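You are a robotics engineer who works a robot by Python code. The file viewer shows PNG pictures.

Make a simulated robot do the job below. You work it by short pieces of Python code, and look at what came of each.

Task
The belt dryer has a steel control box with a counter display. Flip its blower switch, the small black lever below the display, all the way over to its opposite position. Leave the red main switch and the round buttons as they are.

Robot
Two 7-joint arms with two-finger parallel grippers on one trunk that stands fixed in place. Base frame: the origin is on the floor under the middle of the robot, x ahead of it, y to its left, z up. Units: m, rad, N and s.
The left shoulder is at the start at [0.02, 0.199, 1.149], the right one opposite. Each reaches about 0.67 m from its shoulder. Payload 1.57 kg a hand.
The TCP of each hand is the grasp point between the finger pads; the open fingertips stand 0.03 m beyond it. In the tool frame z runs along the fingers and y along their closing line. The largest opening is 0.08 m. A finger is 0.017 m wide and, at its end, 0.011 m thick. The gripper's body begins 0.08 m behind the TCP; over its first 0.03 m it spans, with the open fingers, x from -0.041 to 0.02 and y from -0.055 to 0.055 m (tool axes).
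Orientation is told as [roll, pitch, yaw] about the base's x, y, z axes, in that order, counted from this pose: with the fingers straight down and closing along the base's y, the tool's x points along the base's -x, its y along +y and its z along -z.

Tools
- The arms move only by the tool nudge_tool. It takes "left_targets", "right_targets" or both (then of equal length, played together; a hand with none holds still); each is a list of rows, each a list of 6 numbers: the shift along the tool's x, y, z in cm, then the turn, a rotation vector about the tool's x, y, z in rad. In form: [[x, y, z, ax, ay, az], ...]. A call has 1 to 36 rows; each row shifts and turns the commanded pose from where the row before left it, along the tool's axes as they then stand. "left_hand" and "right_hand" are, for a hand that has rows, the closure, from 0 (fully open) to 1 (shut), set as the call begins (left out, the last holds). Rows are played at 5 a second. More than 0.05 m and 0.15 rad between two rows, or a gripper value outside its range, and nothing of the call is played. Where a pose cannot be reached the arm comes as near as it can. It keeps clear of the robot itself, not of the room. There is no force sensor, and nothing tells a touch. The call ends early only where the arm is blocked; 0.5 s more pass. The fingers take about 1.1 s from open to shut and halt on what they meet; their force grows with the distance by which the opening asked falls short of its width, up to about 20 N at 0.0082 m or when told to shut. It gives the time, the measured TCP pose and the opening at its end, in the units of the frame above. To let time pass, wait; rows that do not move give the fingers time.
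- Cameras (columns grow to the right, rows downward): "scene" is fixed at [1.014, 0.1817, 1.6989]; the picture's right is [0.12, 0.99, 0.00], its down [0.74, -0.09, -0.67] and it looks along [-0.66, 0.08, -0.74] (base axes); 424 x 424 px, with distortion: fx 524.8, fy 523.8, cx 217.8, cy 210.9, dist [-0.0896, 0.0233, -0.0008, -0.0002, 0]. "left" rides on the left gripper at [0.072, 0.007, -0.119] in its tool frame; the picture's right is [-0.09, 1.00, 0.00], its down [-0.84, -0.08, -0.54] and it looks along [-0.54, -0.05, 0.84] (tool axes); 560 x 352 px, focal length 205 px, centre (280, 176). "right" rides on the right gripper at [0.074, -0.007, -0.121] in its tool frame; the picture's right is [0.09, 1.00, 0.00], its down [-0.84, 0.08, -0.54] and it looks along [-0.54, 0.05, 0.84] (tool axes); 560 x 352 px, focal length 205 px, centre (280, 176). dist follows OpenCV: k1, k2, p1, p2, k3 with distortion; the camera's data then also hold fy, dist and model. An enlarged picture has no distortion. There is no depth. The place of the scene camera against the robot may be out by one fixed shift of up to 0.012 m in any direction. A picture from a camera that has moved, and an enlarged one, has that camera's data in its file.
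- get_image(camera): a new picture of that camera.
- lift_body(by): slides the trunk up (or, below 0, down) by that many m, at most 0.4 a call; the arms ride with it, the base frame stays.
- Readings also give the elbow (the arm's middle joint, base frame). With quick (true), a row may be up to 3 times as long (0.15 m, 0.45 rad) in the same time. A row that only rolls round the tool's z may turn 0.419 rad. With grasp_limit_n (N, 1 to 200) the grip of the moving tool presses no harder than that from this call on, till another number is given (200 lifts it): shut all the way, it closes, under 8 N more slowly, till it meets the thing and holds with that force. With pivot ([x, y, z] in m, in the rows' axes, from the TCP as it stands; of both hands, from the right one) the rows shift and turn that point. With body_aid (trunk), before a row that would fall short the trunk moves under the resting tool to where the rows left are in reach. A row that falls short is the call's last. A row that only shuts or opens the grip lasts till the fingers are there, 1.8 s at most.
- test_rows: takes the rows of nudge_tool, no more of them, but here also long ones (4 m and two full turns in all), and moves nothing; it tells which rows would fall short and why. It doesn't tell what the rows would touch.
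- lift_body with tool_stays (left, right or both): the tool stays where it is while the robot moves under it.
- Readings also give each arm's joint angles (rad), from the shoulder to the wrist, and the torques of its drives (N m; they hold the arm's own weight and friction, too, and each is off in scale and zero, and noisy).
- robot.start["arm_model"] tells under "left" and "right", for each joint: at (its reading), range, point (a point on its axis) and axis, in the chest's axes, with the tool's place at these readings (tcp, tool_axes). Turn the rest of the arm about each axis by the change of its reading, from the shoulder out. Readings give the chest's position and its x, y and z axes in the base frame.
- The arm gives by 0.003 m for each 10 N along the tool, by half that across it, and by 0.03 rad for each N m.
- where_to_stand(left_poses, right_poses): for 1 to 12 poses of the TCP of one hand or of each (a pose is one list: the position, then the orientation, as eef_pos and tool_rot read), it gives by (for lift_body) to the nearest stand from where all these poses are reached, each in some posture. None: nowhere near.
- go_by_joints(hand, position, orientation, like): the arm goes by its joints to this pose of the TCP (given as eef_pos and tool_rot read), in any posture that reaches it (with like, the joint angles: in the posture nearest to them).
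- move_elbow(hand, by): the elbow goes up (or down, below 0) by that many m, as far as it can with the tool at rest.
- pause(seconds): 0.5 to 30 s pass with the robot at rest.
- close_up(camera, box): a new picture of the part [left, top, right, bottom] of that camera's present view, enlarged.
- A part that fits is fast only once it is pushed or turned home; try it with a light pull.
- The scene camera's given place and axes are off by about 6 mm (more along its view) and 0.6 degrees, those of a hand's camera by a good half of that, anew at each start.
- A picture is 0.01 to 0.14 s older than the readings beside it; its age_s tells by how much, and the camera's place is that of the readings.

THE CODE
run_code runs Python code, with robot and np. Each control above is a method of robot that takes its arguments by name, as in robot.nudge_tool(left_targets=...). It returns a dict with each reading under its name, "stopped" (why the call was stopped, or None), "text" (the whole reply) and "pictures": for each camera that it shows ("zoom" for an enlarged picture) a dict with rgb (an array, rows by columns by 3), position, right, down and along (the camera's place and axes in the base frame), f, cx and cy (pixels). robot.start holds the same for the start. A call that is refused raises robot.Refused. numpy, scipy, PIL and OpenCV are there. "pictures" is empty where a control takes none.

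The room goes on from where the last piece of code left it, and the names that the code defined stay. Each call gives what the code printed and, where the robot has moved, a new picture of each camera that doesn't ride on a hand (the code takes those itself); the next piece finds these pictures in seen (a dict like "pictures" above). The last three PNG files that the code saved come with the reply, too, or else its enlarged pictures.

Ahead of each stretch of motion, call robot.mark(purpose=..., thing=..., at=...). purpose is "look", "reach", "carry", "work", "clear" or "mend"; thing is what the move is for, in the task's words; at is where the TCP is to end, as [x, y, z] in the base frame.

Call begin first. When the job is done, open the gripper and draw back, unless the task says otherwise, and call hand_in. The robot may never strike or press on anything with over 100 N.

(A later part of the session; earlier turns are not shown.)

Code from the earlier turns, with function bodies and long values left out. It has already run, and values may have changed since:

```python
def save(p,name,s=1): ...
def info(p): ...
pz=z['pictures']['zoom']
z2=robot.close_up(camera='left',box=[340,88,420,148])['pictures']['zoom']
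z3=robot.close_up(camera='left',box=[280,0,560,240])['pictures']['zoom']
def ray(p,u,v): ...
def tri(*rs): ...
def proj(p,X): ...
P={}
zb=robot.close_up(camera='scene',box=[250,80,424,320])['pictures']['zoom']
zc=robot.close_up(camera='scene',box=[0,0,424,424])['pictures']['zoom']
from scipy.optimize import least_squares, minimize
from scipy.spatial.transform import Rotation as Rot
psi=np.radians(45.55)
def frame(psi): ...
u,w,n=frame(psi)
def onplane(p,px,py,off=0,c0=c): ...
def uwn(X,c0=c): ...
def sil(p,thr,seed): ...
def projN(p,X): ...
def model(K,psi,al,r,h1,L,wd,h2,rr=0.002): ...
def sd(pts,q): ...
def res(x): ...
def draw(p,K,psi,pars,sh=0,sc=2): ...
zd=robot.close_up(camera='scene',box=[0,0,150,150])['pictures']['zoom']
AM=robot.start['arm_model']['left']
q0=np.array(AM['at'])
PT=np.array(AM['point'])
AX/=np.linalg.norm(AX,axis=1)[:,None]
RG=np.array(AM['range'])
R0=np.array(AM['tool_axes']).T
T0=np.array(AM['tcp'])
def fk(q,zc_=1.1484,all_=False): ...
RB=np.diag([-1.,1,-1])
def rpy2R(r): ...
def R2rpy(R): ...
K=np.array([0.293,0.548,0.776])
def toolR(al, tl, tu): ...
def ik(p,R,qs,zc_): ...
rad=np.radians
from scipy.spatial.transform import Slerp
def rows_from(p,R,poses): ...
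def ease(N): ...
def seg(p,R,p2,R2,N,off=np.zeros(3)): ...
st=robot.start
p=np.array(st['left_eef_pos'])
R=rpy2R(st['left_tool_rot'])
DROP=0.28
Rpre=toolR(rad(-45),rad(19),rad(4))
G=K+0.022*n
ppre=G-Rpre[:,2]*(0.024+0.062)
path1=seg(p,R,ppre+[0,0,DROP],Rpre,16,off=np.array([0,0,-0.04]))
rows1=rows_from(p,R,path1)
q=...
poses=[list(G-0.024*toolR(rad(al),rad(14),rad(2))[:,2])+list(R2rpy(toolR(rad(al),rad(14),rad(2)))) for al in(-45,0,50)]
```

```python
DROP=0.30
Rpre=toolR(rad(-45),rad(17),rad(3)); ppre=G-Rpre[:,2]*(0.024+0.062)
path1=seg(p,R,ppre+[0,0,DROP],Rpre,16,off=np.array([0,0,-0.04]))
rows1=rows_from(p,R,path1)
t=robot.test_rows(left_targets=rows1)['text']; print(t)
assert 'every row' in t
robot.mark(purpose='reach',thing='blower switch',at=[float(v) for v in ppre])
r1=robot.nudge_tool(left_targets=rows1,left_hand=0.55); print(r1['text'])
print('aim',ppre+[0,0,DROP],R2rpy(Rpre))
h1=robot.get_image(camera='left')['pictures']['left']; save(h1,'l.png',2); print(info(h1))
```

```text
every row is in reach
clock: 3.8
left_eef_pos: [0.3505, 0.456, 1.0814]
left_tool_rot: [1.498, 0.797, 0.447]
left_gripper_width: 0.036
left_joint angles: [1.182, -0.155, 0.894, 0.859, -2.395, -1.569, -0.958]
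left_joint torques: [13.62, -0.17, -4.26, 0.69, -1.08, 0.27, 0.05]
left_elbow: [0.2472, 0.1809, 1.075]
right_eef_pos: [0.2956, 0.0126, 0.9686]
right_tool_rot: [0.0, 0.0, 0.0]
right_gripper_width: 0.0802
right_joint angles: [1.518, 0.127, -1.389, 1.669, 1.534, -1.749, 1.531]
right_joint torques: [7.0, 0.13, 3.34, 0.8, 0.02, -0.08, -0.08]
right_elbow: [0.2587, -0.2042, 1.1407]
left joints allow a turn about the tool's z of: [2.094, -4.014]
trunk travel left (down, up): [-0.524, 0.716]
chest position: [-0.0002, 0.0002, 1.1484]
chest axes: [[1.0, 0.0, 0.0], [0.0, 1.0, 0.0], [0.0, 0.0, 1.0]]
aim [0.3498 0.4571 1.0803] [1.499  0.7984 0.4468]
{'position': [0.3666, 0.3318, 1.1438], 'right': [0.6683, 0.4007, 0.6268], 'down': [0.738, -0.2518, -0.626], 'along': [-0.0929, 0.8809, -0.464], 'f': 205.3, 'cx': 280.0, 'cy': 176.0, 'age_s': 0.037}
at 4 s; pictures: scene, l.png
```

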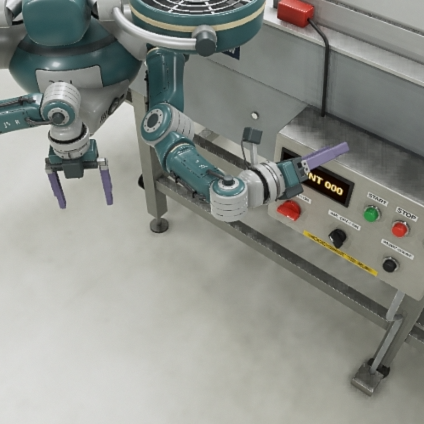

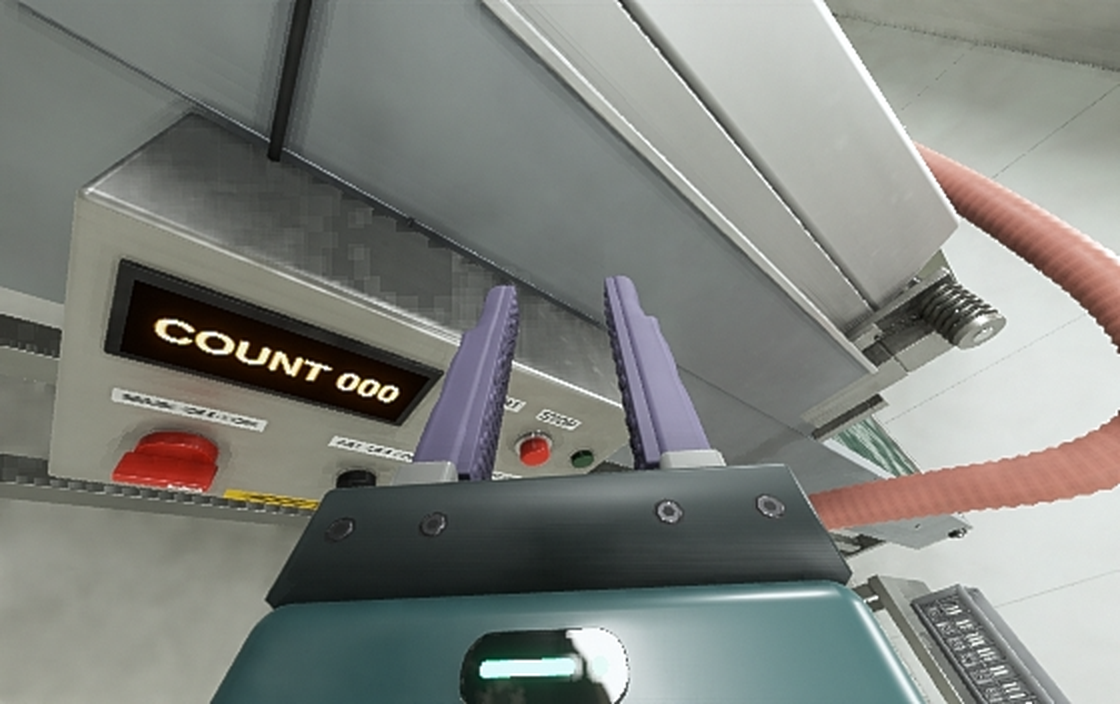

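```python
h1z=robot.close_up(camera='left',box=[20,110,260,260])['pictures']['zoom']; save(h1z,'h1z.png',2); print(info(h1z))
for nm,a,b in (('main_tl',(h1,113/2,388/2),(z3,397/2,68/2)),('main_tr',(h1,267/2,420/2),(z3,547/2,232/2)),('air_tl',(h1,332/2,436/2),(z2,607/2,175/2)),('disp_tr',(h1,444/2,372/2),(z3,848/2,481/2))):
    x,e=tri(ray(*a),ray(*b)); print(nm,x,e,uwn(x,K),uwn(P[nm],K))
for nm,(a,b) in dict(foot=(322,450)).items():
    o,d=ray(zc,a/2,b/2); X=o-d*o[2]/d[2]; print(X,uwn(X,K))
for a,b in(((h1,195/2,110/2),(zb,380/2,100/2)),((h1,273/2,160/2),(zb,433/2,132/2))):
    x,e=tri(ray(*a),ray(*b)); print(x,e,uwn(x,K))
```

```text
{'position': [0.3666, 0.3318, 1.1438], 'right': [0.6683, 0.4007, 0.6268], 'down': [0.738, -0.2518, -0.626], 'along': [-0.0929, 0.8809, -0.464], 'f': 479.0, 'cx': 606.7, 'cy': 155.0, 'age_s': 0.037}
main_tl [0.179  0.4318 0.8476] [0.004350474433588404, 0.0043504744335884525] [-0.1628  0.0716  0.    ] [-0.167   0.0618  0.0011]
main_tr [0.2338 0.4893 0.8439] [0.005444733929130601, 0.0054447339291306875] [-0.0833  0.0679 -0.0012] [-0.0857  0.0587  0.0007]
air_tl [0.2642 0.5202 0.8384] [0.007650997180768817, 0.007650997180769021] [-0.04    0.0624 -0.0011] [-0.0401  0.0526 -0.001 ]
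disp_tr [0.2933 0.5512 0.9406] [0.006108331116743521, 0.006108331116743707] [ 0.0025  0.1646 -0.002 ] [-0.0008  0.1618 -0.0007]
[-0.4469  0.1018  0.    ] [-0.8367 -0.776  -0.2157]
[0.0996 0.4901 0.9908] [0.002245989653215293, 0.002245989653215251] [-0.1768  0.2148 -0.0976]
[0.1328 0.5159 0.9887] [0.001988748837733313, 0.001988748837733274] [-0.1351  0.2127 -0.0919]
at 4 s; pictures: h1z.png
```

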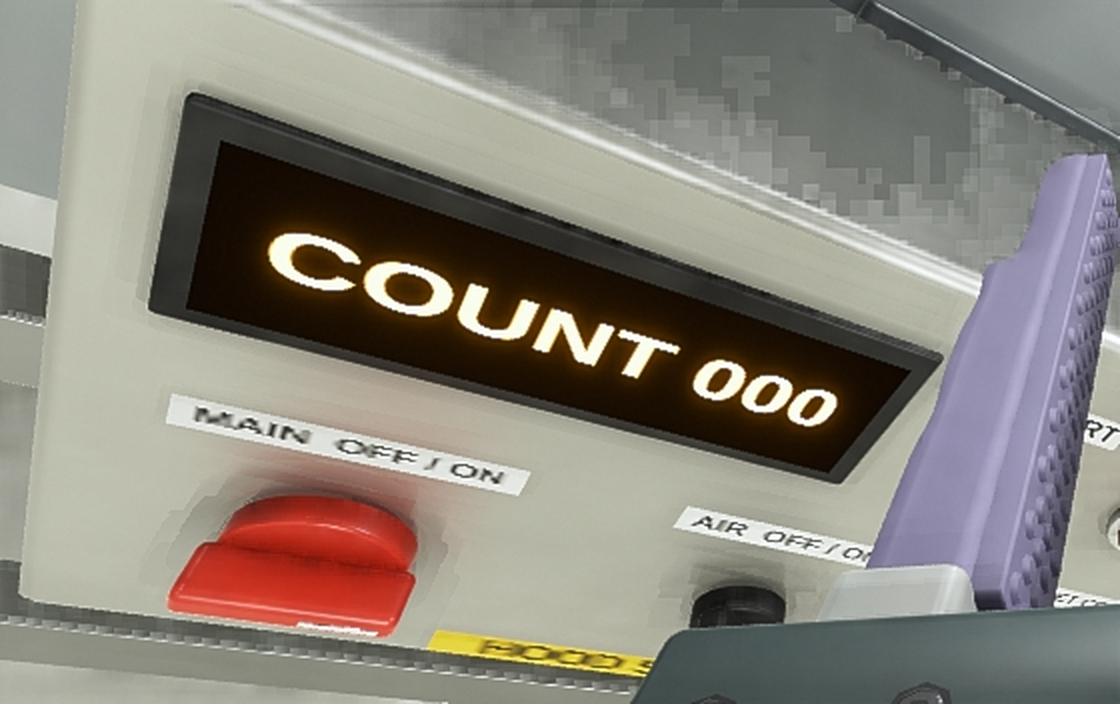

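```python
def symm(pa,pb):
    o,da=ray(*pa); o,db=ray(*pb)
    def f(t):
        A=o+da*t[0];B=o+db*t[1]; return [A[0]-B[0],A[2]-B[2],A[1]+B[1]]
    s=least_squares(f,[1,1]); return o+da*s.x[0],o+db*s.x[1]
print('head sides',symm((zd,128/2,60/2),(zd,515/2,50/2)))
print('cyl inner bottom',symm((zd,70/2,145/2),(zd,560/2,125/2)))
print('chest plate',symm((zd,210/2,400/2),(zd,568/2,380/2)))
print('belt',symm((zd,105/2,265/2),(zd,667/2,238/2)))
for xx in (0.1,0.15,0.2,0.25,0.3):
    o,d=ray(zc,410/2,88/2); print('pivot',o+d*(xx-o[0])/d[0], end=' ')
    o,d=ray(zd,650/2,75/2); print('pipe root',o+d*(xx-o[0])/d[0])
```

```text
head sides (array([ 0.1122, -0.0603,  1.2643]), array([0.1137, 0.0603, 1.2614]))
cyl inner bottom (array([ 0.1503, -0.0748,  1.2568]), array([0.1514, 0.0748, 1.2547]))
chest plate (array([ 0.1356, -0.0601,  1.1558]), array([0.1361, 0.0601, 1.155 ]))
belt (array([ 0.0823, -0.0961,  1.1779]), array([0.0834, 0.0961, 1.1759]))
pivot [0.1    0.2629 1.1709] pipe root [0.1    0.1004 1.2438]
pivot [0.15   0.2585 1.1998] pipe root [0.15   0.1049 1.2687]
pivot [0.2    0.254  1.2287] pipe root [0.2    0.1093 1.2936]
pivot [0.25   0.2496 1.2576] pipe root [0.25   0.1138 1.3185]
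pivot [0.3    0.2452 1.2865] pipe root [0.3    0.1182 1.3434]
at 4 s; pictures: none, as the robot has not moved
```

```python
robot.mark(purpose='reach',thing='blower switch',at=[float(v) for v in ppre])
r2=robot.lift_body(by=-DROP); print(r2['text'])
h2=robot.get_image(camera='left')['pictures']['left']; save(h2,'l.png',2); print(info(h2))
h2z=robot.close_up(camera='left',box=[220,80,340,180])['pictures']['zoom']; save(h2z,'h2z.png',2); print(info(h2z))
s2z=robot.close_up(camera='scene',box=[280,180,380,280])['pictures']['zoom']; save(s2z,'s2z.png',2)
```

```text
clock: 6.5
left_eef_pos: [0.3512, 0.456, 1.0082]
left_tool_rot: [1.496, 0.799, 0.444]
left_gripper_width: 0.036
left_joint angles: [1.168, -0.145, 0.852, 0.857, -2.353, -1.583, -0.972]
left_joint torques: [13.7, 1.0, -4.3, 0.76, -1.08, 0.19, 0.14]
left_elbow: [0.2507, 0.1841, 0.9991]
right_eef_pos: [0.296, 0.012, 0.8962]
right_tool_rot: [0.0, 0.0, 0.0]
right_gripper_width: 0.0802
right_joint angles: [1.515, 0.127, -1.388, 1.669, 1.532, -1.752, 1.531]
right_joint torques: [6.79, -0.12, 3.09, 0.61, -0.06, 0.05, -0.09]
right_elbow: [0.2587, -0.203, 1.0674]
trunk travel left (down, up): [-0.451, 0.789]
chest position: [0.0019, -0.0001, 1.0763]
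chest axes: [[1.0, 0.0, 0.0], [0.0, 1.0, 0.0], [0.0, 0.0, 1.0]]
stopped: the arm was blocked (the scanner: something stands in the trunk's way); the commanded pose is now the measured one
{'position': [0.367, 0.3323, 1.0719], 'right': [0.6675, 0.4013, 0.6273], 'down': [0.739, -0.2534, -0.6242], 'along': [-0.0915, 0.8802, -0.4657], 'f': 205.3, 'cx': 280.0, 'cy': 176.0, 'age_s': 0.029}
{'position': [0.367, 0.3323, 1.0719], 'right': [0.6675, 0.4013, 0.6273], 'down': [0.739, -0.2534, -0.6242], 'along': [-0.0915, 0.8802, -0.4657], 'f': 722.6, 'cx': 280.0, 'cy': 337.9, 'age_s': 0.029}
at 6 s; pictures: scene, l.png, h2z.png, s2z.png
```

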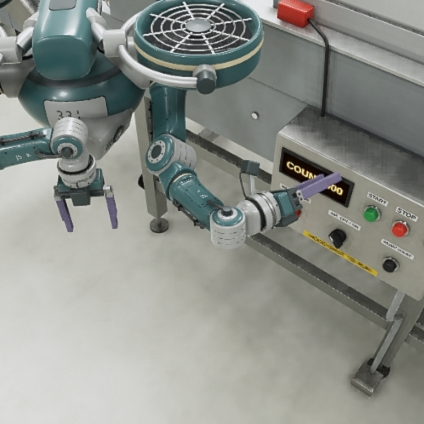

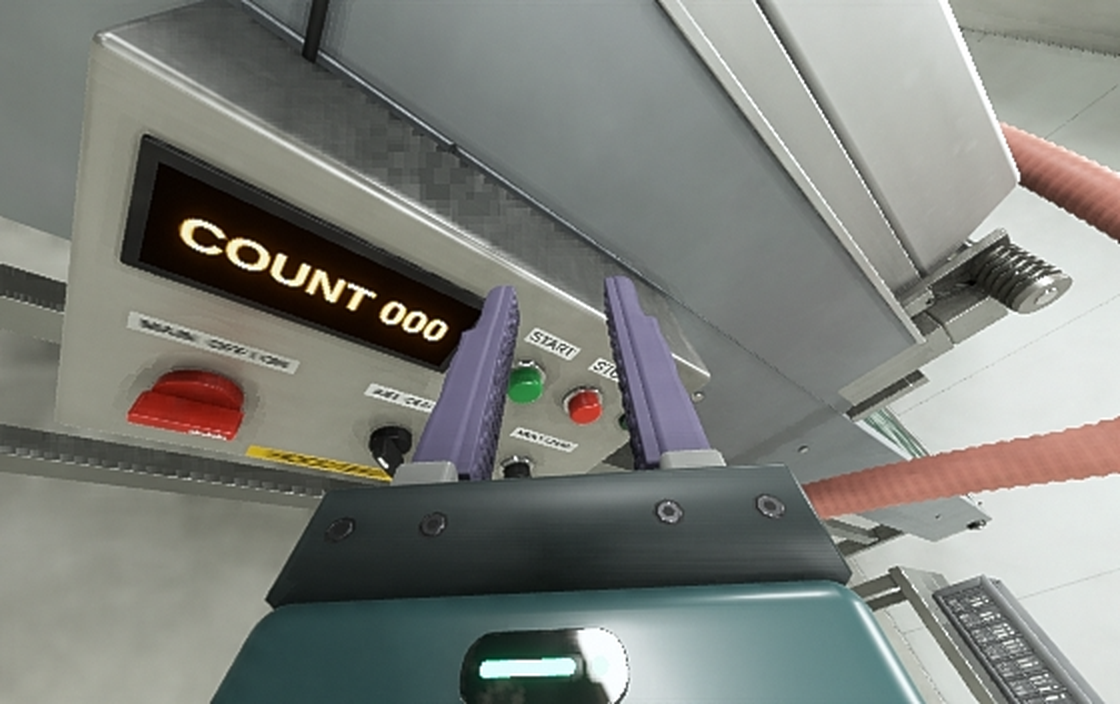

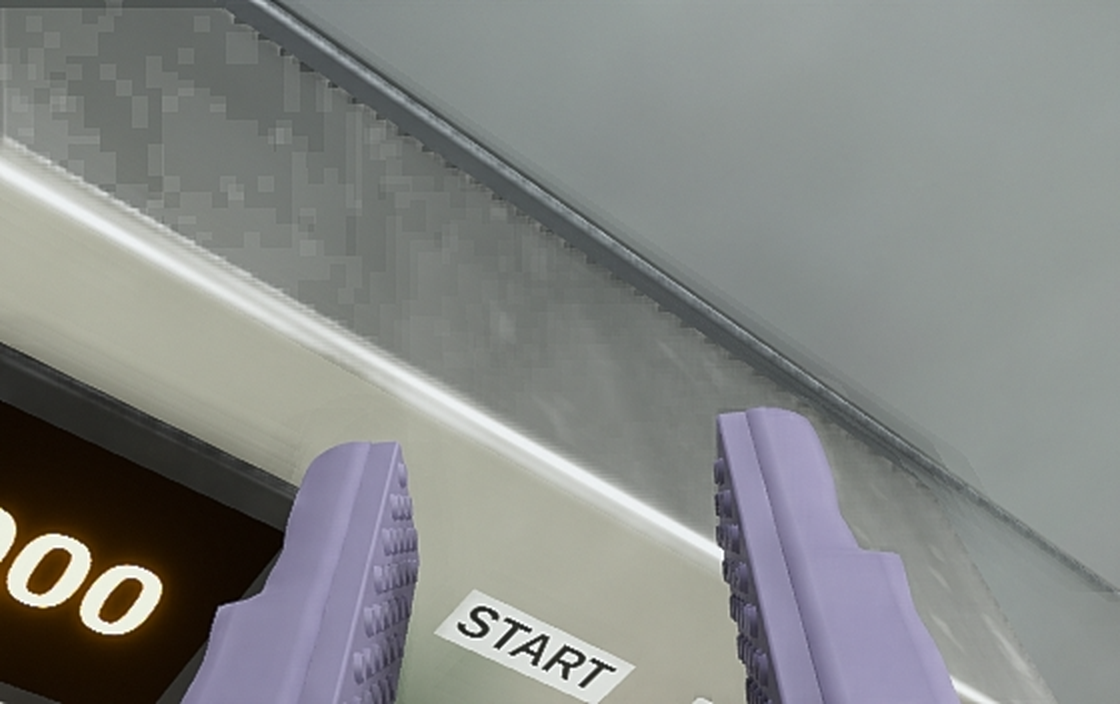

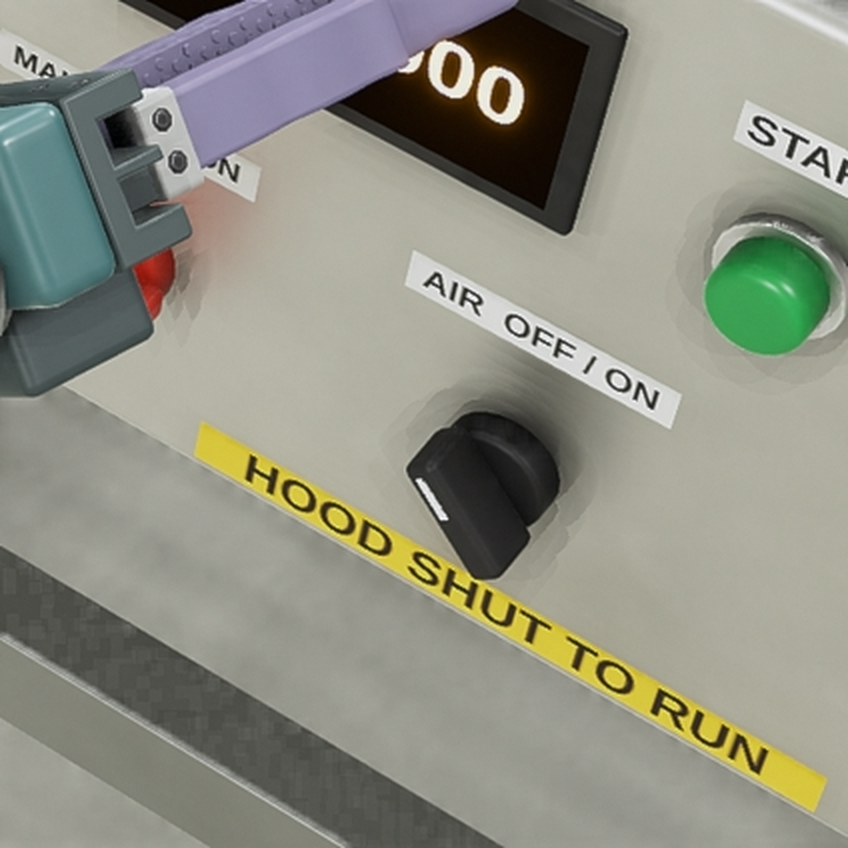

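```python
zc2=robot.close_up(camera='scene',box=[0,0,424,424])['pictures']['zoom']; save(zc2,'zc2.png',2)
za2=robot.close_up(camera='scene',box=[100,0,330,230])['pictures']['zoom']; save(za2,'za2.png',2)
zd2=robot.close_up(camera='scene',box=[0,0,200,200])['pictures']['zoom']; save(zd2,'zd2.png',2)
```

```text
at 6 s; pictures: zc2.png, za2.png, zd2.png
```

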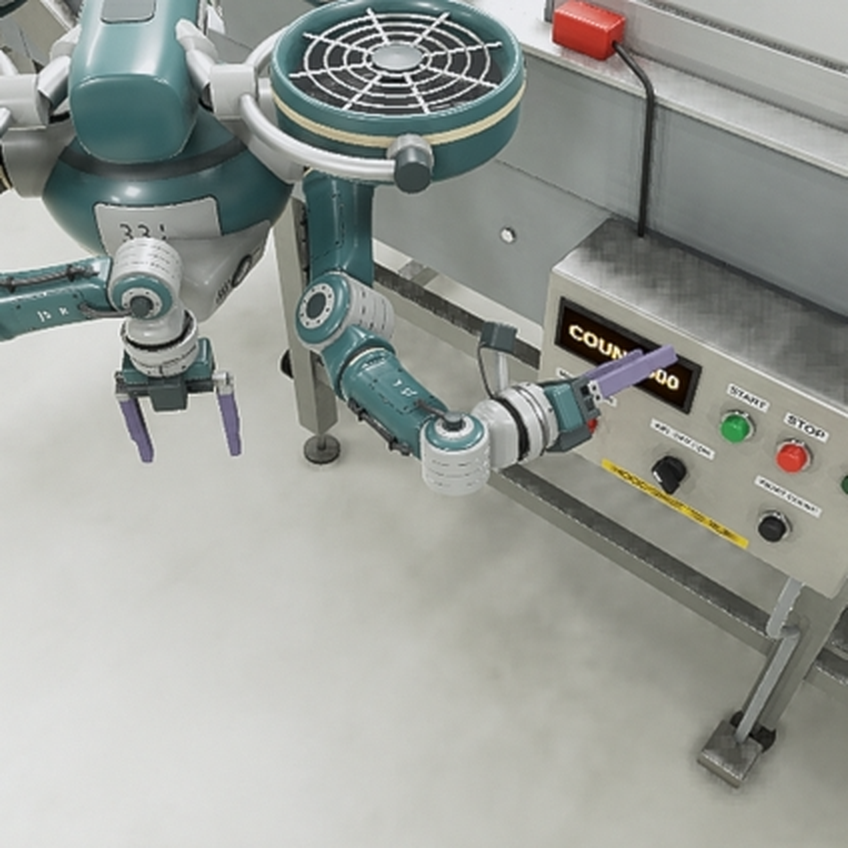

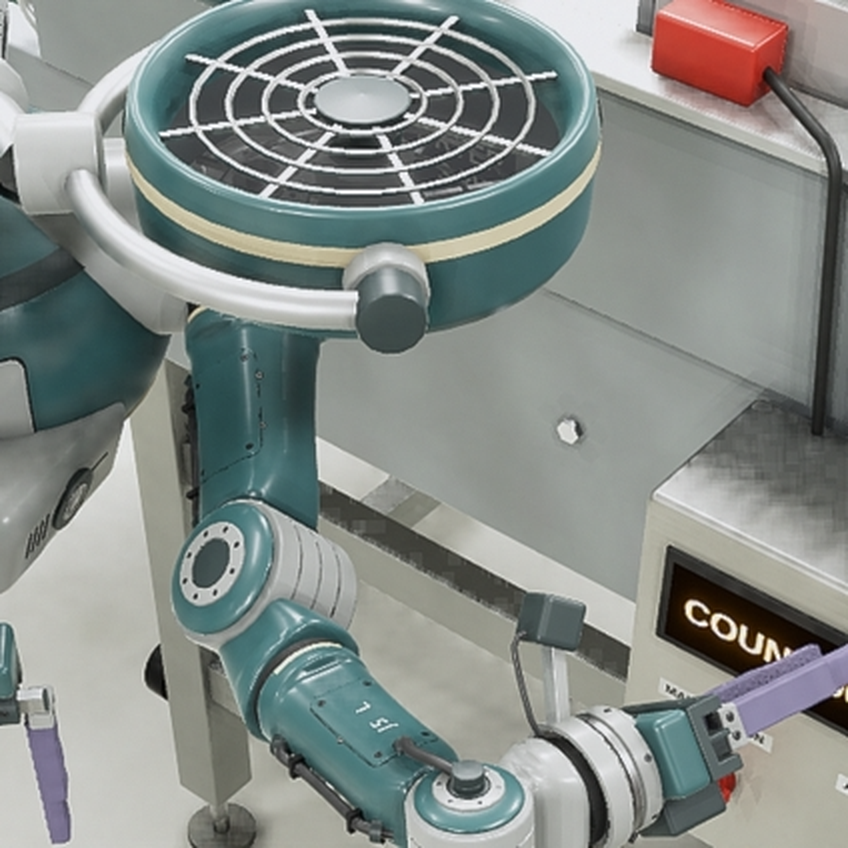

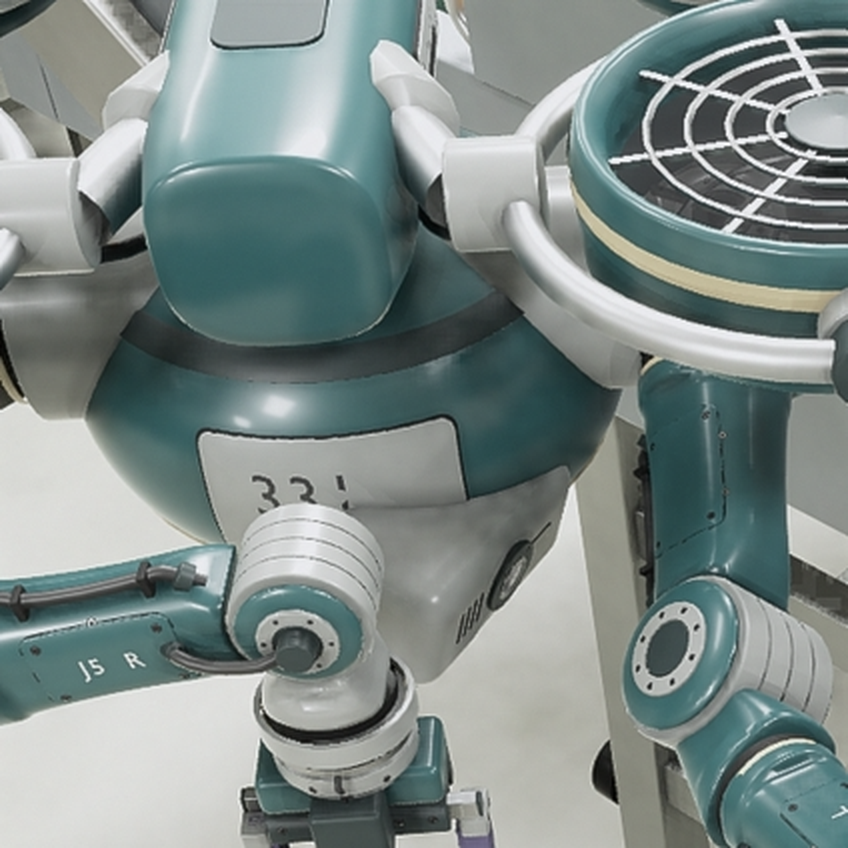

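```python
h2a=robot.close_up(camera='left',box=[50,130,230,250])['pictures']['zoom']; save(h2a,'h2a.png',2)
h2b=robot.close_up(camera='left',box=[230,150,350,245])['pictures']['zoom']; save(h2b,'h2b.png',2)
h2c=robot.close_up(camera='left',box=[20,0,260,150])['pictures']['zoom']; save(h2c,'h2c.png',2)
ZS=1.0763; S=np.array([0.0219,0.1988,ZS])
def toolR2(al,tau,beta):
    a=np.cos(tau)*n+np.sin(tau)*(np.sin(beta)*u+np.cos(beta)*w); zt=-a
    e=np.sin(al)*u+np.cos(al)*w
    xt=e-(e@zt)*zt; xt/=np.linalg.norm(xt)
    return np.column_stack([xt,np.cross(zt,xt),zt])
for dz in(0,0.008):
 for beta in(-45,-55,-65,-75):
  print(dz,beta,[ (tau,round(float(np.linalg.norm(K+[0,0,dz]+0.0235*n-toolR2(0,rad(tau),rad(beta))[:,2]*0.236-S)),3)) for tau in(26,28,30,32,34)])
```

```text
0 -45 [(26, 0.469), (28, 0.461), (30, 0.453), (32, 0.445), (34, 0.437)]
0 -55 [(26, 0.467), (28, 0.458), (30, 0.45), (32, 0.442), (34, 0.434)]
0 -65 [(26, 0.468), (28, 0.46), (30, 0.452), (32, 0.444), (34, 0.436)]
0 -75 [(26, 0.473), (28, 0.466), (30, 0.458), (32, 0.45), (34, 0.443)]
0.008 -45 [(26, 0.465), (28, 0.457), (30, 0.449), (32, 0.441), (34, 0.433)]
0.008 -55 [(26, 0.463), (28, 0.454), (30, 0.446), (32, 0.438), (34, 0.43)]
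0.008 -65 [(26, 0.464), (28, 0.456), (30, 0.448), (32, 0.44), (34, 0.432)]
0.008 -75 [(26, 0.469), (28, 0.461), (30, 0.453), (32, 0.446), (34, 0.438)]
at 6 s; pictures: h2a.png, h2b.png, h2c.png
```

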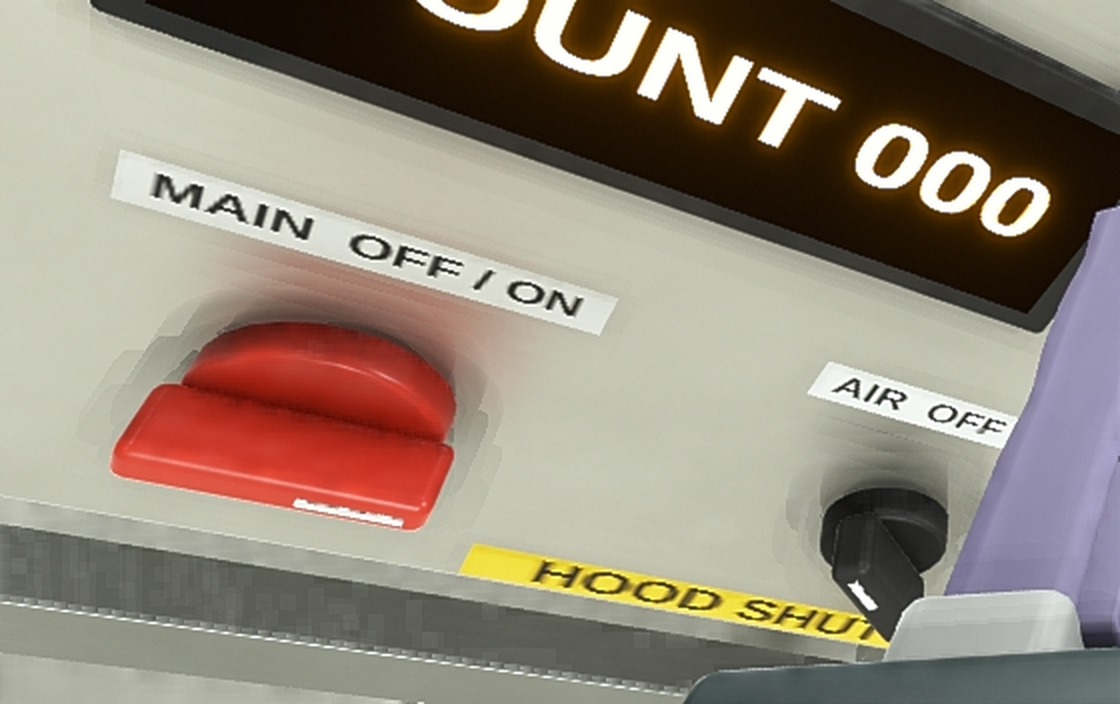

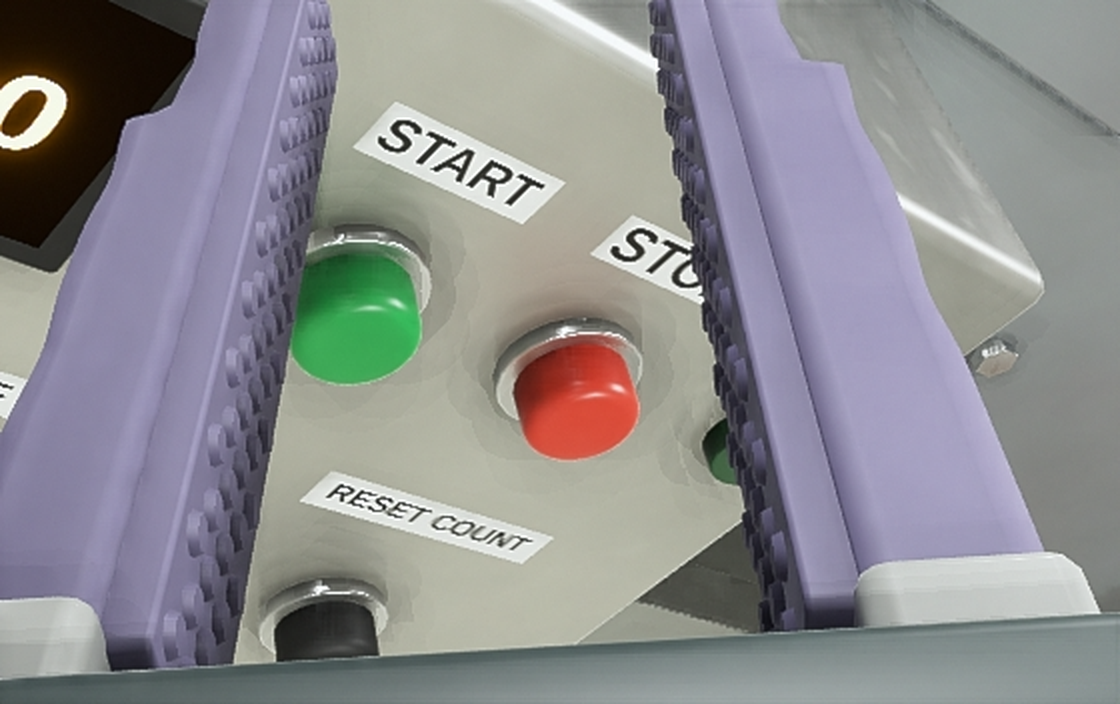

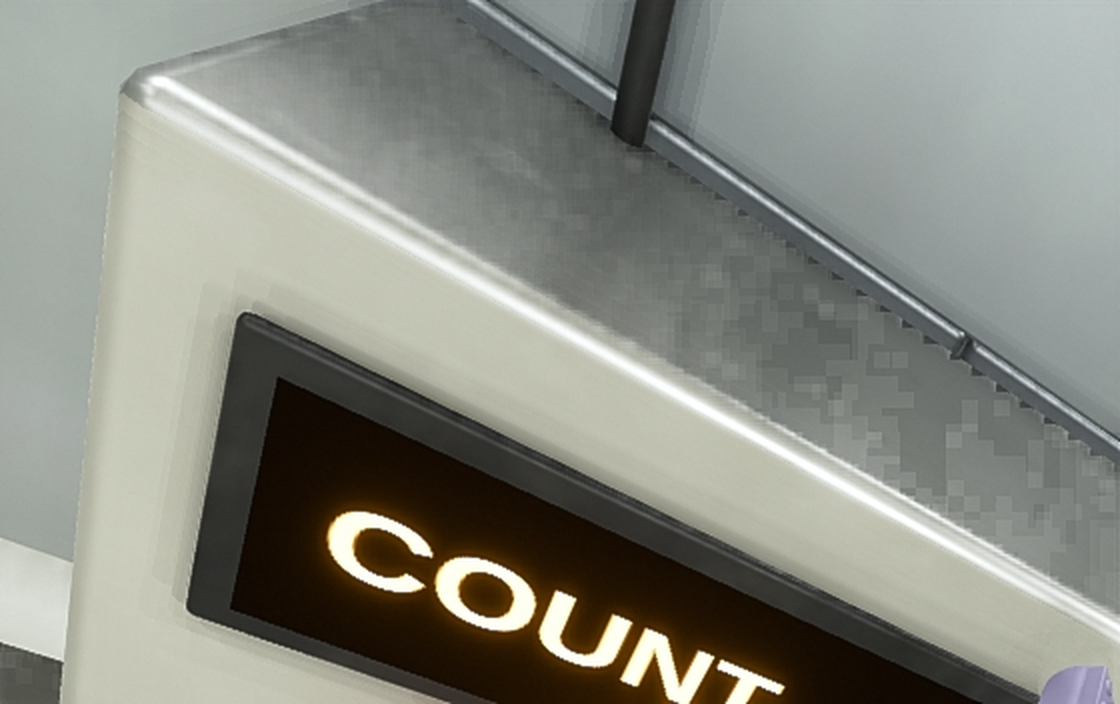

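```python
OBS=[]
def add(p,cam,sc,**kw):
    for k,v in kw.items(): OBS.append((p,cam,k,np.array(v,float)/sc))
add(h2a,'h2',2,main_tl=(121,150),main_bl=(110,197),main_tr=(619,298),main_br=(600,335),air_tl=(828,362),air_bl=(807,393),yel_tl=(473,544),yel_bl=(459,573),screen_br=(1028,311),mark_a=(851,582),mark_b=(873,607))
add(h2b,'h2',2,start_tl=(395,101),start_bl=(353,147),start_tr=(566,183),start_br=(523,224),stop_tl=(633,215),stop_bl=(590,254),reset_tl=(332,471),reset_bl=(300,499),reset_tr=(554,538),reset_br=(521,564))
add(h2c,'h2',2,screen_tl=(277,378),screen_bl=(231,608))
add(h1z,'h1',2,main_tl=(171,393),main_bl=(165,424),main_tr=(532,471),main_br=(518,495),air_tl=(688,507),air_bl=(673,527),yel_tl=(436,631),yel_bl=(427,651),screen_tl=(220,141),screen_bl=(186,308),screen_tr=(910,371),screen_br=(829,472))
add(z2,'h0',2,air_bl=(607,175),air_tl=(660,203),air_tr=(1048,640),yel_tr=(893,625))
add(z3,'h0',2,main_bl=(397,68),main_tr=(547,232),start_bl=(860,514),start_tr=(936,597),stop_tr=(1005,679),screen_bl=(415,63),screen_tl=(457,42))
add(s2z,'s',2,air_tl=(414,250),air_bl=(405,285),air_tr=(682,394),air_br=(671,429),yel_tl=(202,422),yel_bl=(194,456),yel_tr=(827,777),yel_br=(817,812),start_tl=(745,101),start_bl=(734,138),main_tr=(262,168),main_br=(254,202),screen_tr=(589,44),screen_br=(545,209),mark_a=(419,479),mark_b=(445,519))
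add(pz,'s',1,main_tl=(53,113),main_bl=(49,124),start_tr=(328,160),stop_tr=(407,198),stop_tl=(352,172),stop_br=(402,211),reset_tl=(314,254),reset_tr=(397,296),reset_br=(392,307),reset_bl=(310,265))
LAB=['main','air','yel','start','stop','reset','screen']
def corr(p,d):
    Rc=np.column_stack([p['right'],p['down'],p['along']]); R2=Rc@Rot.from_rotvec(d[3:]).as_matrix()
    return dict(p,position=np.array(p['position'])+Rc@d[:3],right=R2[:,0],down=R2[:,1],along=R2[:,2])
K0=K.copy()
def unpack(x):
    return dict(psi=x[0],off=x[1],soff=x[2],hand=x[3:9],scene=x[9:15],lab=x[15:43].reshape(7,4),mark=x[43:48],pose=x[48:].reshape(-1,6))
def point(U,k):
    uu,ww,nn=frame(U['psi']); a,b=k.split('_')
    if a=='mark':
        m=U['mark']; q_=m[:2] if b=='a' else m[2:4]; return K0+q_[0]*uu+q_[1]*ww+(U['off']+m[4])*nn
    L=U['lab'][LAB.index(a)]
    return K0+L[0 if b[1]=='l' else 1]*uu+L[3 if b[0]=='t' else 2]*ww+(U['off']+(U['soff'] if a=='screen' else 0))*nn
def cam(U,p,cm):
    if cm=='s': return corr(p,U['scene'])
    return corr(corr(p,U['hand']),U['pose'][int(cm[1:])])
def bres(x):
    U=unpack(x); out=[]
    for p_,cm,k,v in OBS: out.append((proj(cam(U,p_,cm),point(U,k))-v)/(0.6+p_['f']/2000))
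    out+= [U['hand']/np.r_[[0.0025]*3,[0.005]*3],U['scene']/np.r_[[0.008]*3,[0.008]*3],(U['pose']/np.r_[[0.0005]*3,[0.0015]*3]).ravel()]
    return np.concatenate(out)
def solve(npose):
    x0=np.r_[psi,0,0.008,np.zeros(12),np.tile([-0.03,0.03,0.04,0.05],7),-0.012,0.012,-0.003,0.003,0.031,np.zeros(6*npose)]
    s=least_squares(bres,x0,x_scale=0.001); s=least_squares(bres,s.x,x_scale=0.001,loss='soft_l1'); U=unpack(s.x)
    sg=np.sqrt(np.diag(np.linalg.inv(s.jac.T@s.jac)))
    print('rms',np.sqrt(np.mean(s.fun**2)),'psi',np.degrees(U['psi']))
    for k,v in U.items(): print(k,v, '+-',unpack(sg)[k] if k in('off','hand','mark') else '')
    for (p_,cm,k,v),e in zip(OBS,s.fun[:2*len(OBS)].reshape(-1,2)):
        if np.linalg.norm(e)>2: print('out',cm,k,e)
    return U
U=solve(3)
```

```text
rms 0.6203305403971406 psi 44.80927456939524
psi 0.7820693766661113 +- 
off -0.001295945633044341 +- 0.0012905666827844643
soff 0.0027981763245475094 +- 
hand [ 0.      0.0044 -0.009  -0.002  -0.0004  0.0008] +- [0.0023 0.0021 0.0021 0.0022 0.0021 0.0027]
scene [ 0.0002  0.0025  0.0018  0.0001  0.0056 -0.003 ] +- 
lab [[-0.1649 -0.0803  0.0433  0.0572]
 [-0.0329  0.0468  0.0433  0.0567]
 [-0.0829  0.1168 -0.0674 -0.0519]
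 [ 0.0395  0.0839  0.1478  0.161 ]
 [ 0.1041  0.149   0.1473  0.1611]
 [ 0.0991  0.1731  0.0427  0.0566]
 [-0.1646 -0.0009  0.0977  0.1564]] +- 
mark [-0.005   0.0115  0.0049  0.002   0.0302] +- [0.0035 0.0022 0.0035 0.0023 0.0009]
pose [[ 0.     -0.     -0.0001 -0.0001  0.0001 -0.0001]
 [ 0.0001  0.0002  0.0002 -0.0002  0.0006 -0.0002]
 [-0.0001 -0.0001 -0.0002  0.0001 -0.0008  0.0003]] +- 
out h0 start_bl [-3.7954 -1.4316]
out h0 start_tr [1.8862 1.4636]
at 6 s; pictures: none, as the robot has not moved
```

```python
def setK(U):
    global psi,u,w,n,K
    psi=U['psi']; u,w,n=frame(psi); L=U['lab'][1]
    K=K0+0.5*(L[0]+L[1])*u+0.0*w+U['off']*n
setK(U); print(K)
TAU,BETA=rad(29),rad(-55)
def cur(r): return np.array(r['left_eef_pos']),rpy2R(r['left_tool_rot'])
p,R=cur(r2)
Rg=toolR2(rad(-45),TAU,BETA); G=K+0.0235*n
pg=G-0.026*Rg[:,2]; ppre=pg-0.05*Rg[:,2]
print('wrist dist',np.linalg.norm(pg-0.21*Rg[:,2]-S),np.linalg.norm(ppre-0.21*Rg[:,2]-S))
path2=seg(p,R,ppre,Rg,10)
for pp,RR in path2: print(uwn(pp+0.03*RR[:,2],K),round(float(np.linalg.norm(pp-0.21*RR[:,2]-S)),3))
full=path2+seg(ppre,Rg,pg,Rg,3)+[(G-0.026*toolR2(rad(a),TAU,BETA)[:,2],toolR2(rad(a),TAU,BETA)) for a in np.linspace(-45,55,15)[1:]]
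print(robot.test_rows(left_targets=rows_from(p,R,full))['text'])
q=np.array(r2['left_joint angles'])
for pp,RR in full[::2]:
    q,e1,e2=ik(pp,RR,q,ZS); print(q.round(2),round(e1,4))
```

```text
[0.297  0.5538 0.776 ]
wrist dist 0.4563700282918097 0.45312349903159177
[-0.0218  0.2167  0.0778] 0.438
[-0.0214  0.1975  0.0764] 0.438
[-0.021   0.1744  0.0747] 0.437
[-0.0206  0.1487  0.0729] 0.437
[-0.0201  0.1217  0.071 ] 0.439
[-0.0196  0.0946  0.0692] 0.441
[-0.0192  0.0689  0.0674] 0.444
[-0.0188  0.0459  0.0659] 0.447
[-0.0185  0.0267  0.0646] 0.45
[-0.0183  0.0128  0.0637] 0.453
every row is in reach
[ 1.15 -0.15  0.86  0.86 -2.34 -1.57 -0.95] 0.0
[ 1.08 -0.16  0.9   0.88 -2.28 -1.53 -0.87] 0.0
[ 1.   -0.16  0.93  0.85 -2.22 -1.48 -0.77] 0.0
[ 0.94 -0.13  0.97  0.78 -2.17 -1.43 -0.65] 0.0
[ 0.9  -0.09  0.99  0.66 -2.13 -1.4  -0.53] 0.0
[ 0.89 -0.03  1.01  0.6  -2.11 -1.37 -0.49] 0.0
[ 0.87  0.06  1.02  0.52 -2.1  -1.31 -0.46] 0.0
[ 0.88  0.06  1.04  0.52 -2.12 -1.31 -0.73] 0.0
[ 0.88  0.06  1.06  0.52 -2.13 -1.3  -0.99] 0.0
[ 0.89  0.06  1.08  0.52 -2.15 -1.3  -1.24] 0.0
[ 0.89  0.06  1.09  0.52 -2.17 -1.29 -1.47] 0.0
[ 0.89  0.05  1.11  0.52 -2.19 -1.29 -1.68] 0.0
[ 0.9   0.05  1.13  0.52 -2.21 -1.29 -1.9 ] 0.0
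[ 0.9   0.05  1.14  0.52 -2.22 -1.28 -2.12] 0.0
at 6 s; pictures: scene
```

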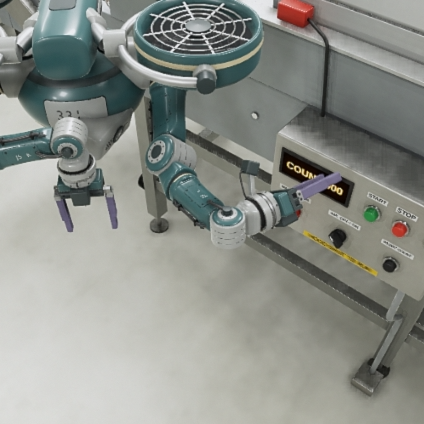

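```python
TAU=rad(30)
Rg=toolR2(rad(-45),TAU,BETA); pg=G-0.026*Rg[:,2]; ppre=pg-0.05*Rg[:,2]
path2=seg(p,R,ppre,Rg,10)
robot.mark(purpose='reach',thing='blower switch',at=[float(v) for v in ppre])
r3=robot.nudge_tool(left_targets=rows_from(p,R,path2)); print(r3['text']); print('aim',ppre,R2rpy(Rg))
h3=robot.get_image(camera='left')['pictures']['left']; save(h3,'l.png',2)
h3z=robot.close_up(camera='left',box=[200,70,360,170])['pictures']['zoom']; save(h3z,'h3z.png',2)
s3z=robot.close_up(camera='scene',box=[280,180,380,280])['pictures']['zoom']; save(s3z,'s3z.png',2)
```

```text
clock: 9.0
left_eef_pos: [0.3362, 0.4693, 0.7967]
left_tool_rot: [1.189, 0.71, 0.088]
left_gripper_width: 0.036
left_joint angles: [0.866, -0.101, 0.993, 0.696, -2.101, -1.356, -0.529]
left_joint torques: [12.59, 2.02, -3.27, 0.75, -0.98, -0.31, 0.11]
left_elbow: [0.2118, 0.1975, 0.9333]
right_eef_pos: [0.2959, 0.012, 0.8959]
right_tool_rot: [0.0, 0.0, 0.0]
right_gripper_width: 0.0802
right_joint angles: [1.515, 0.127, -1.388, 1.669, 1.532, -1.752, 1.531]
right_joint torques: [7.0, 0.18, 3.23, 0.79, 0.01, -0.07, -0.08]
right_elbow: [0.2587, -0.203, 1.0674]
left joints allow a turn about the tool's z of: [2.618, -3.491]
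trunk travel left (down, up): [-0.451, 0.789]
chest position: [0.0018, -0.0001, 1.076]
chest axes: [[1.0, 0.0, -0.0001], [0.0, 1.0, 0.0], [0.0001, 0.0, 1.0]]
aim [0.3379 0.4685 0.7978] [1.1837 0.7078 0.0812]
at 9 s; pictures: scene, l.png, h3z.png, s3z.png
```

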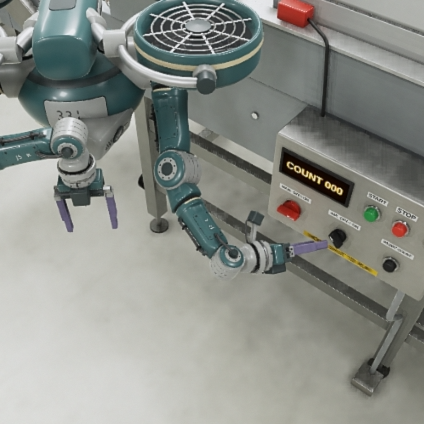

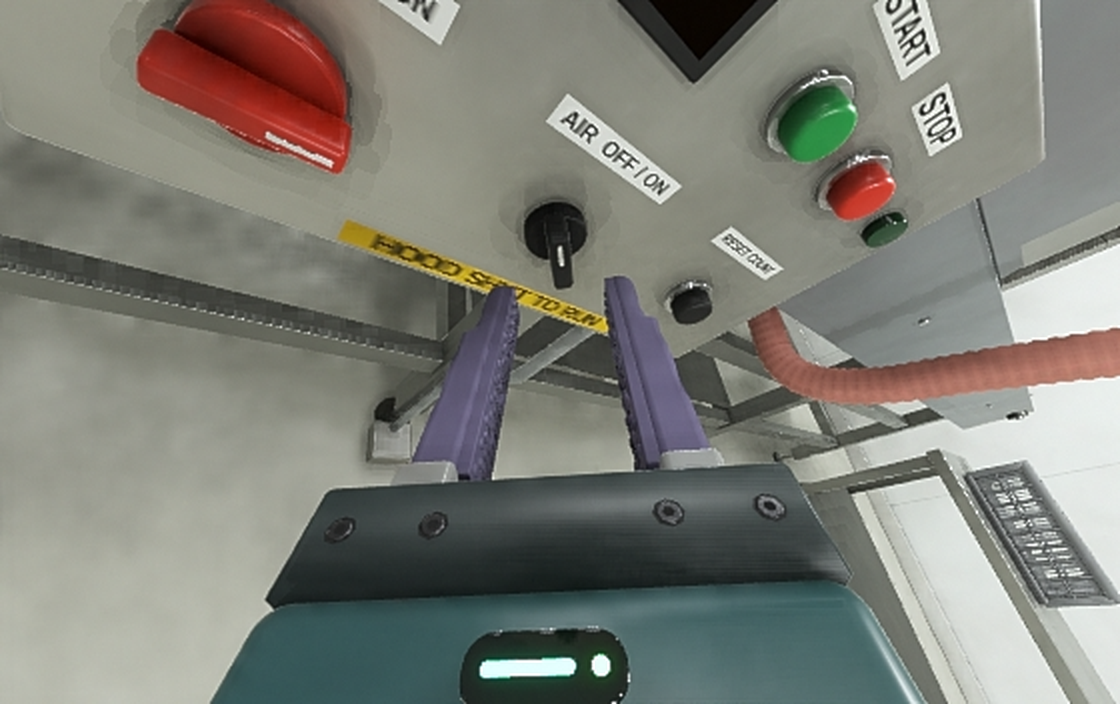

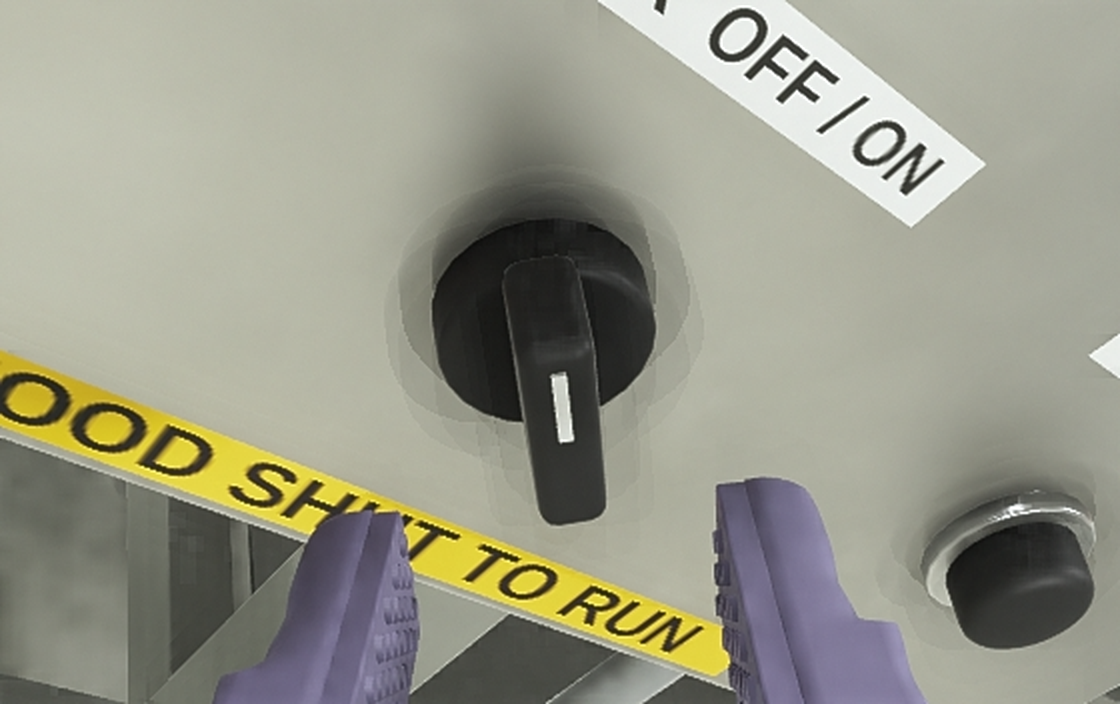

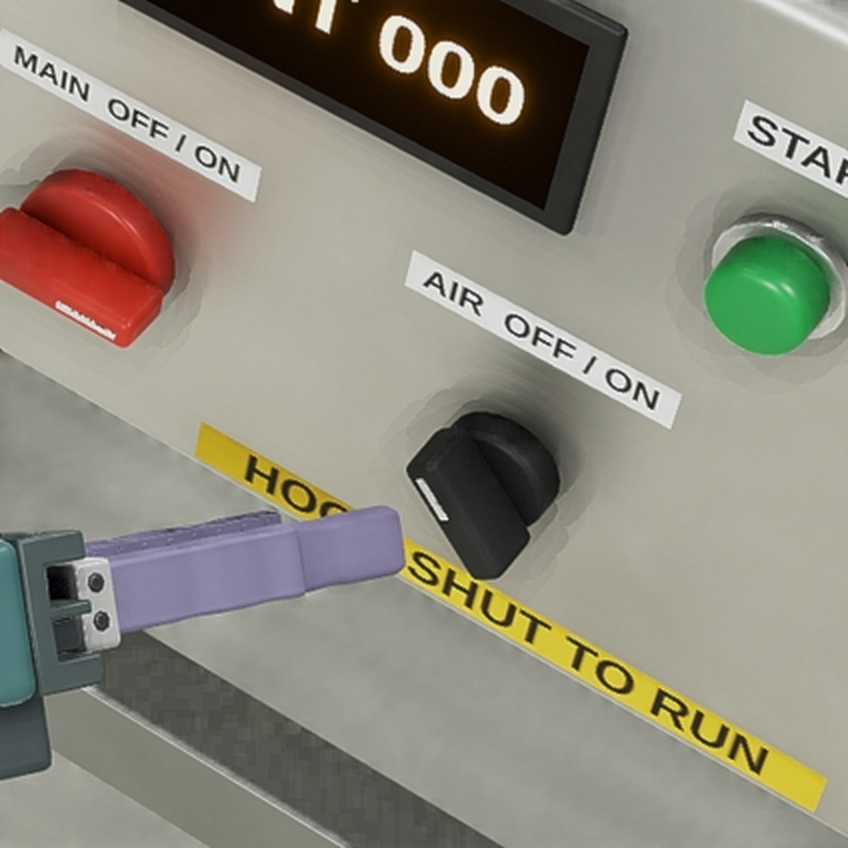

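```python
h3a=robot.close_up(camera='left',box=[260,0,500,150])['pictures']['zoom']; save(h3a,'h3a.png',2)
h3b=robot.close_up(camera='left',box=[60,0,300,150])['pictures']['zoom']; save(h3b,'h3b.png',2)
h3k=robot.close_up(camera='left',box=[232,92,328,152])['pictures']['zoom']; save(h3k,'h3k.png',2)
```

```text
at 9 s; pictures: h3a.png, h3b.png, h3k.png
```

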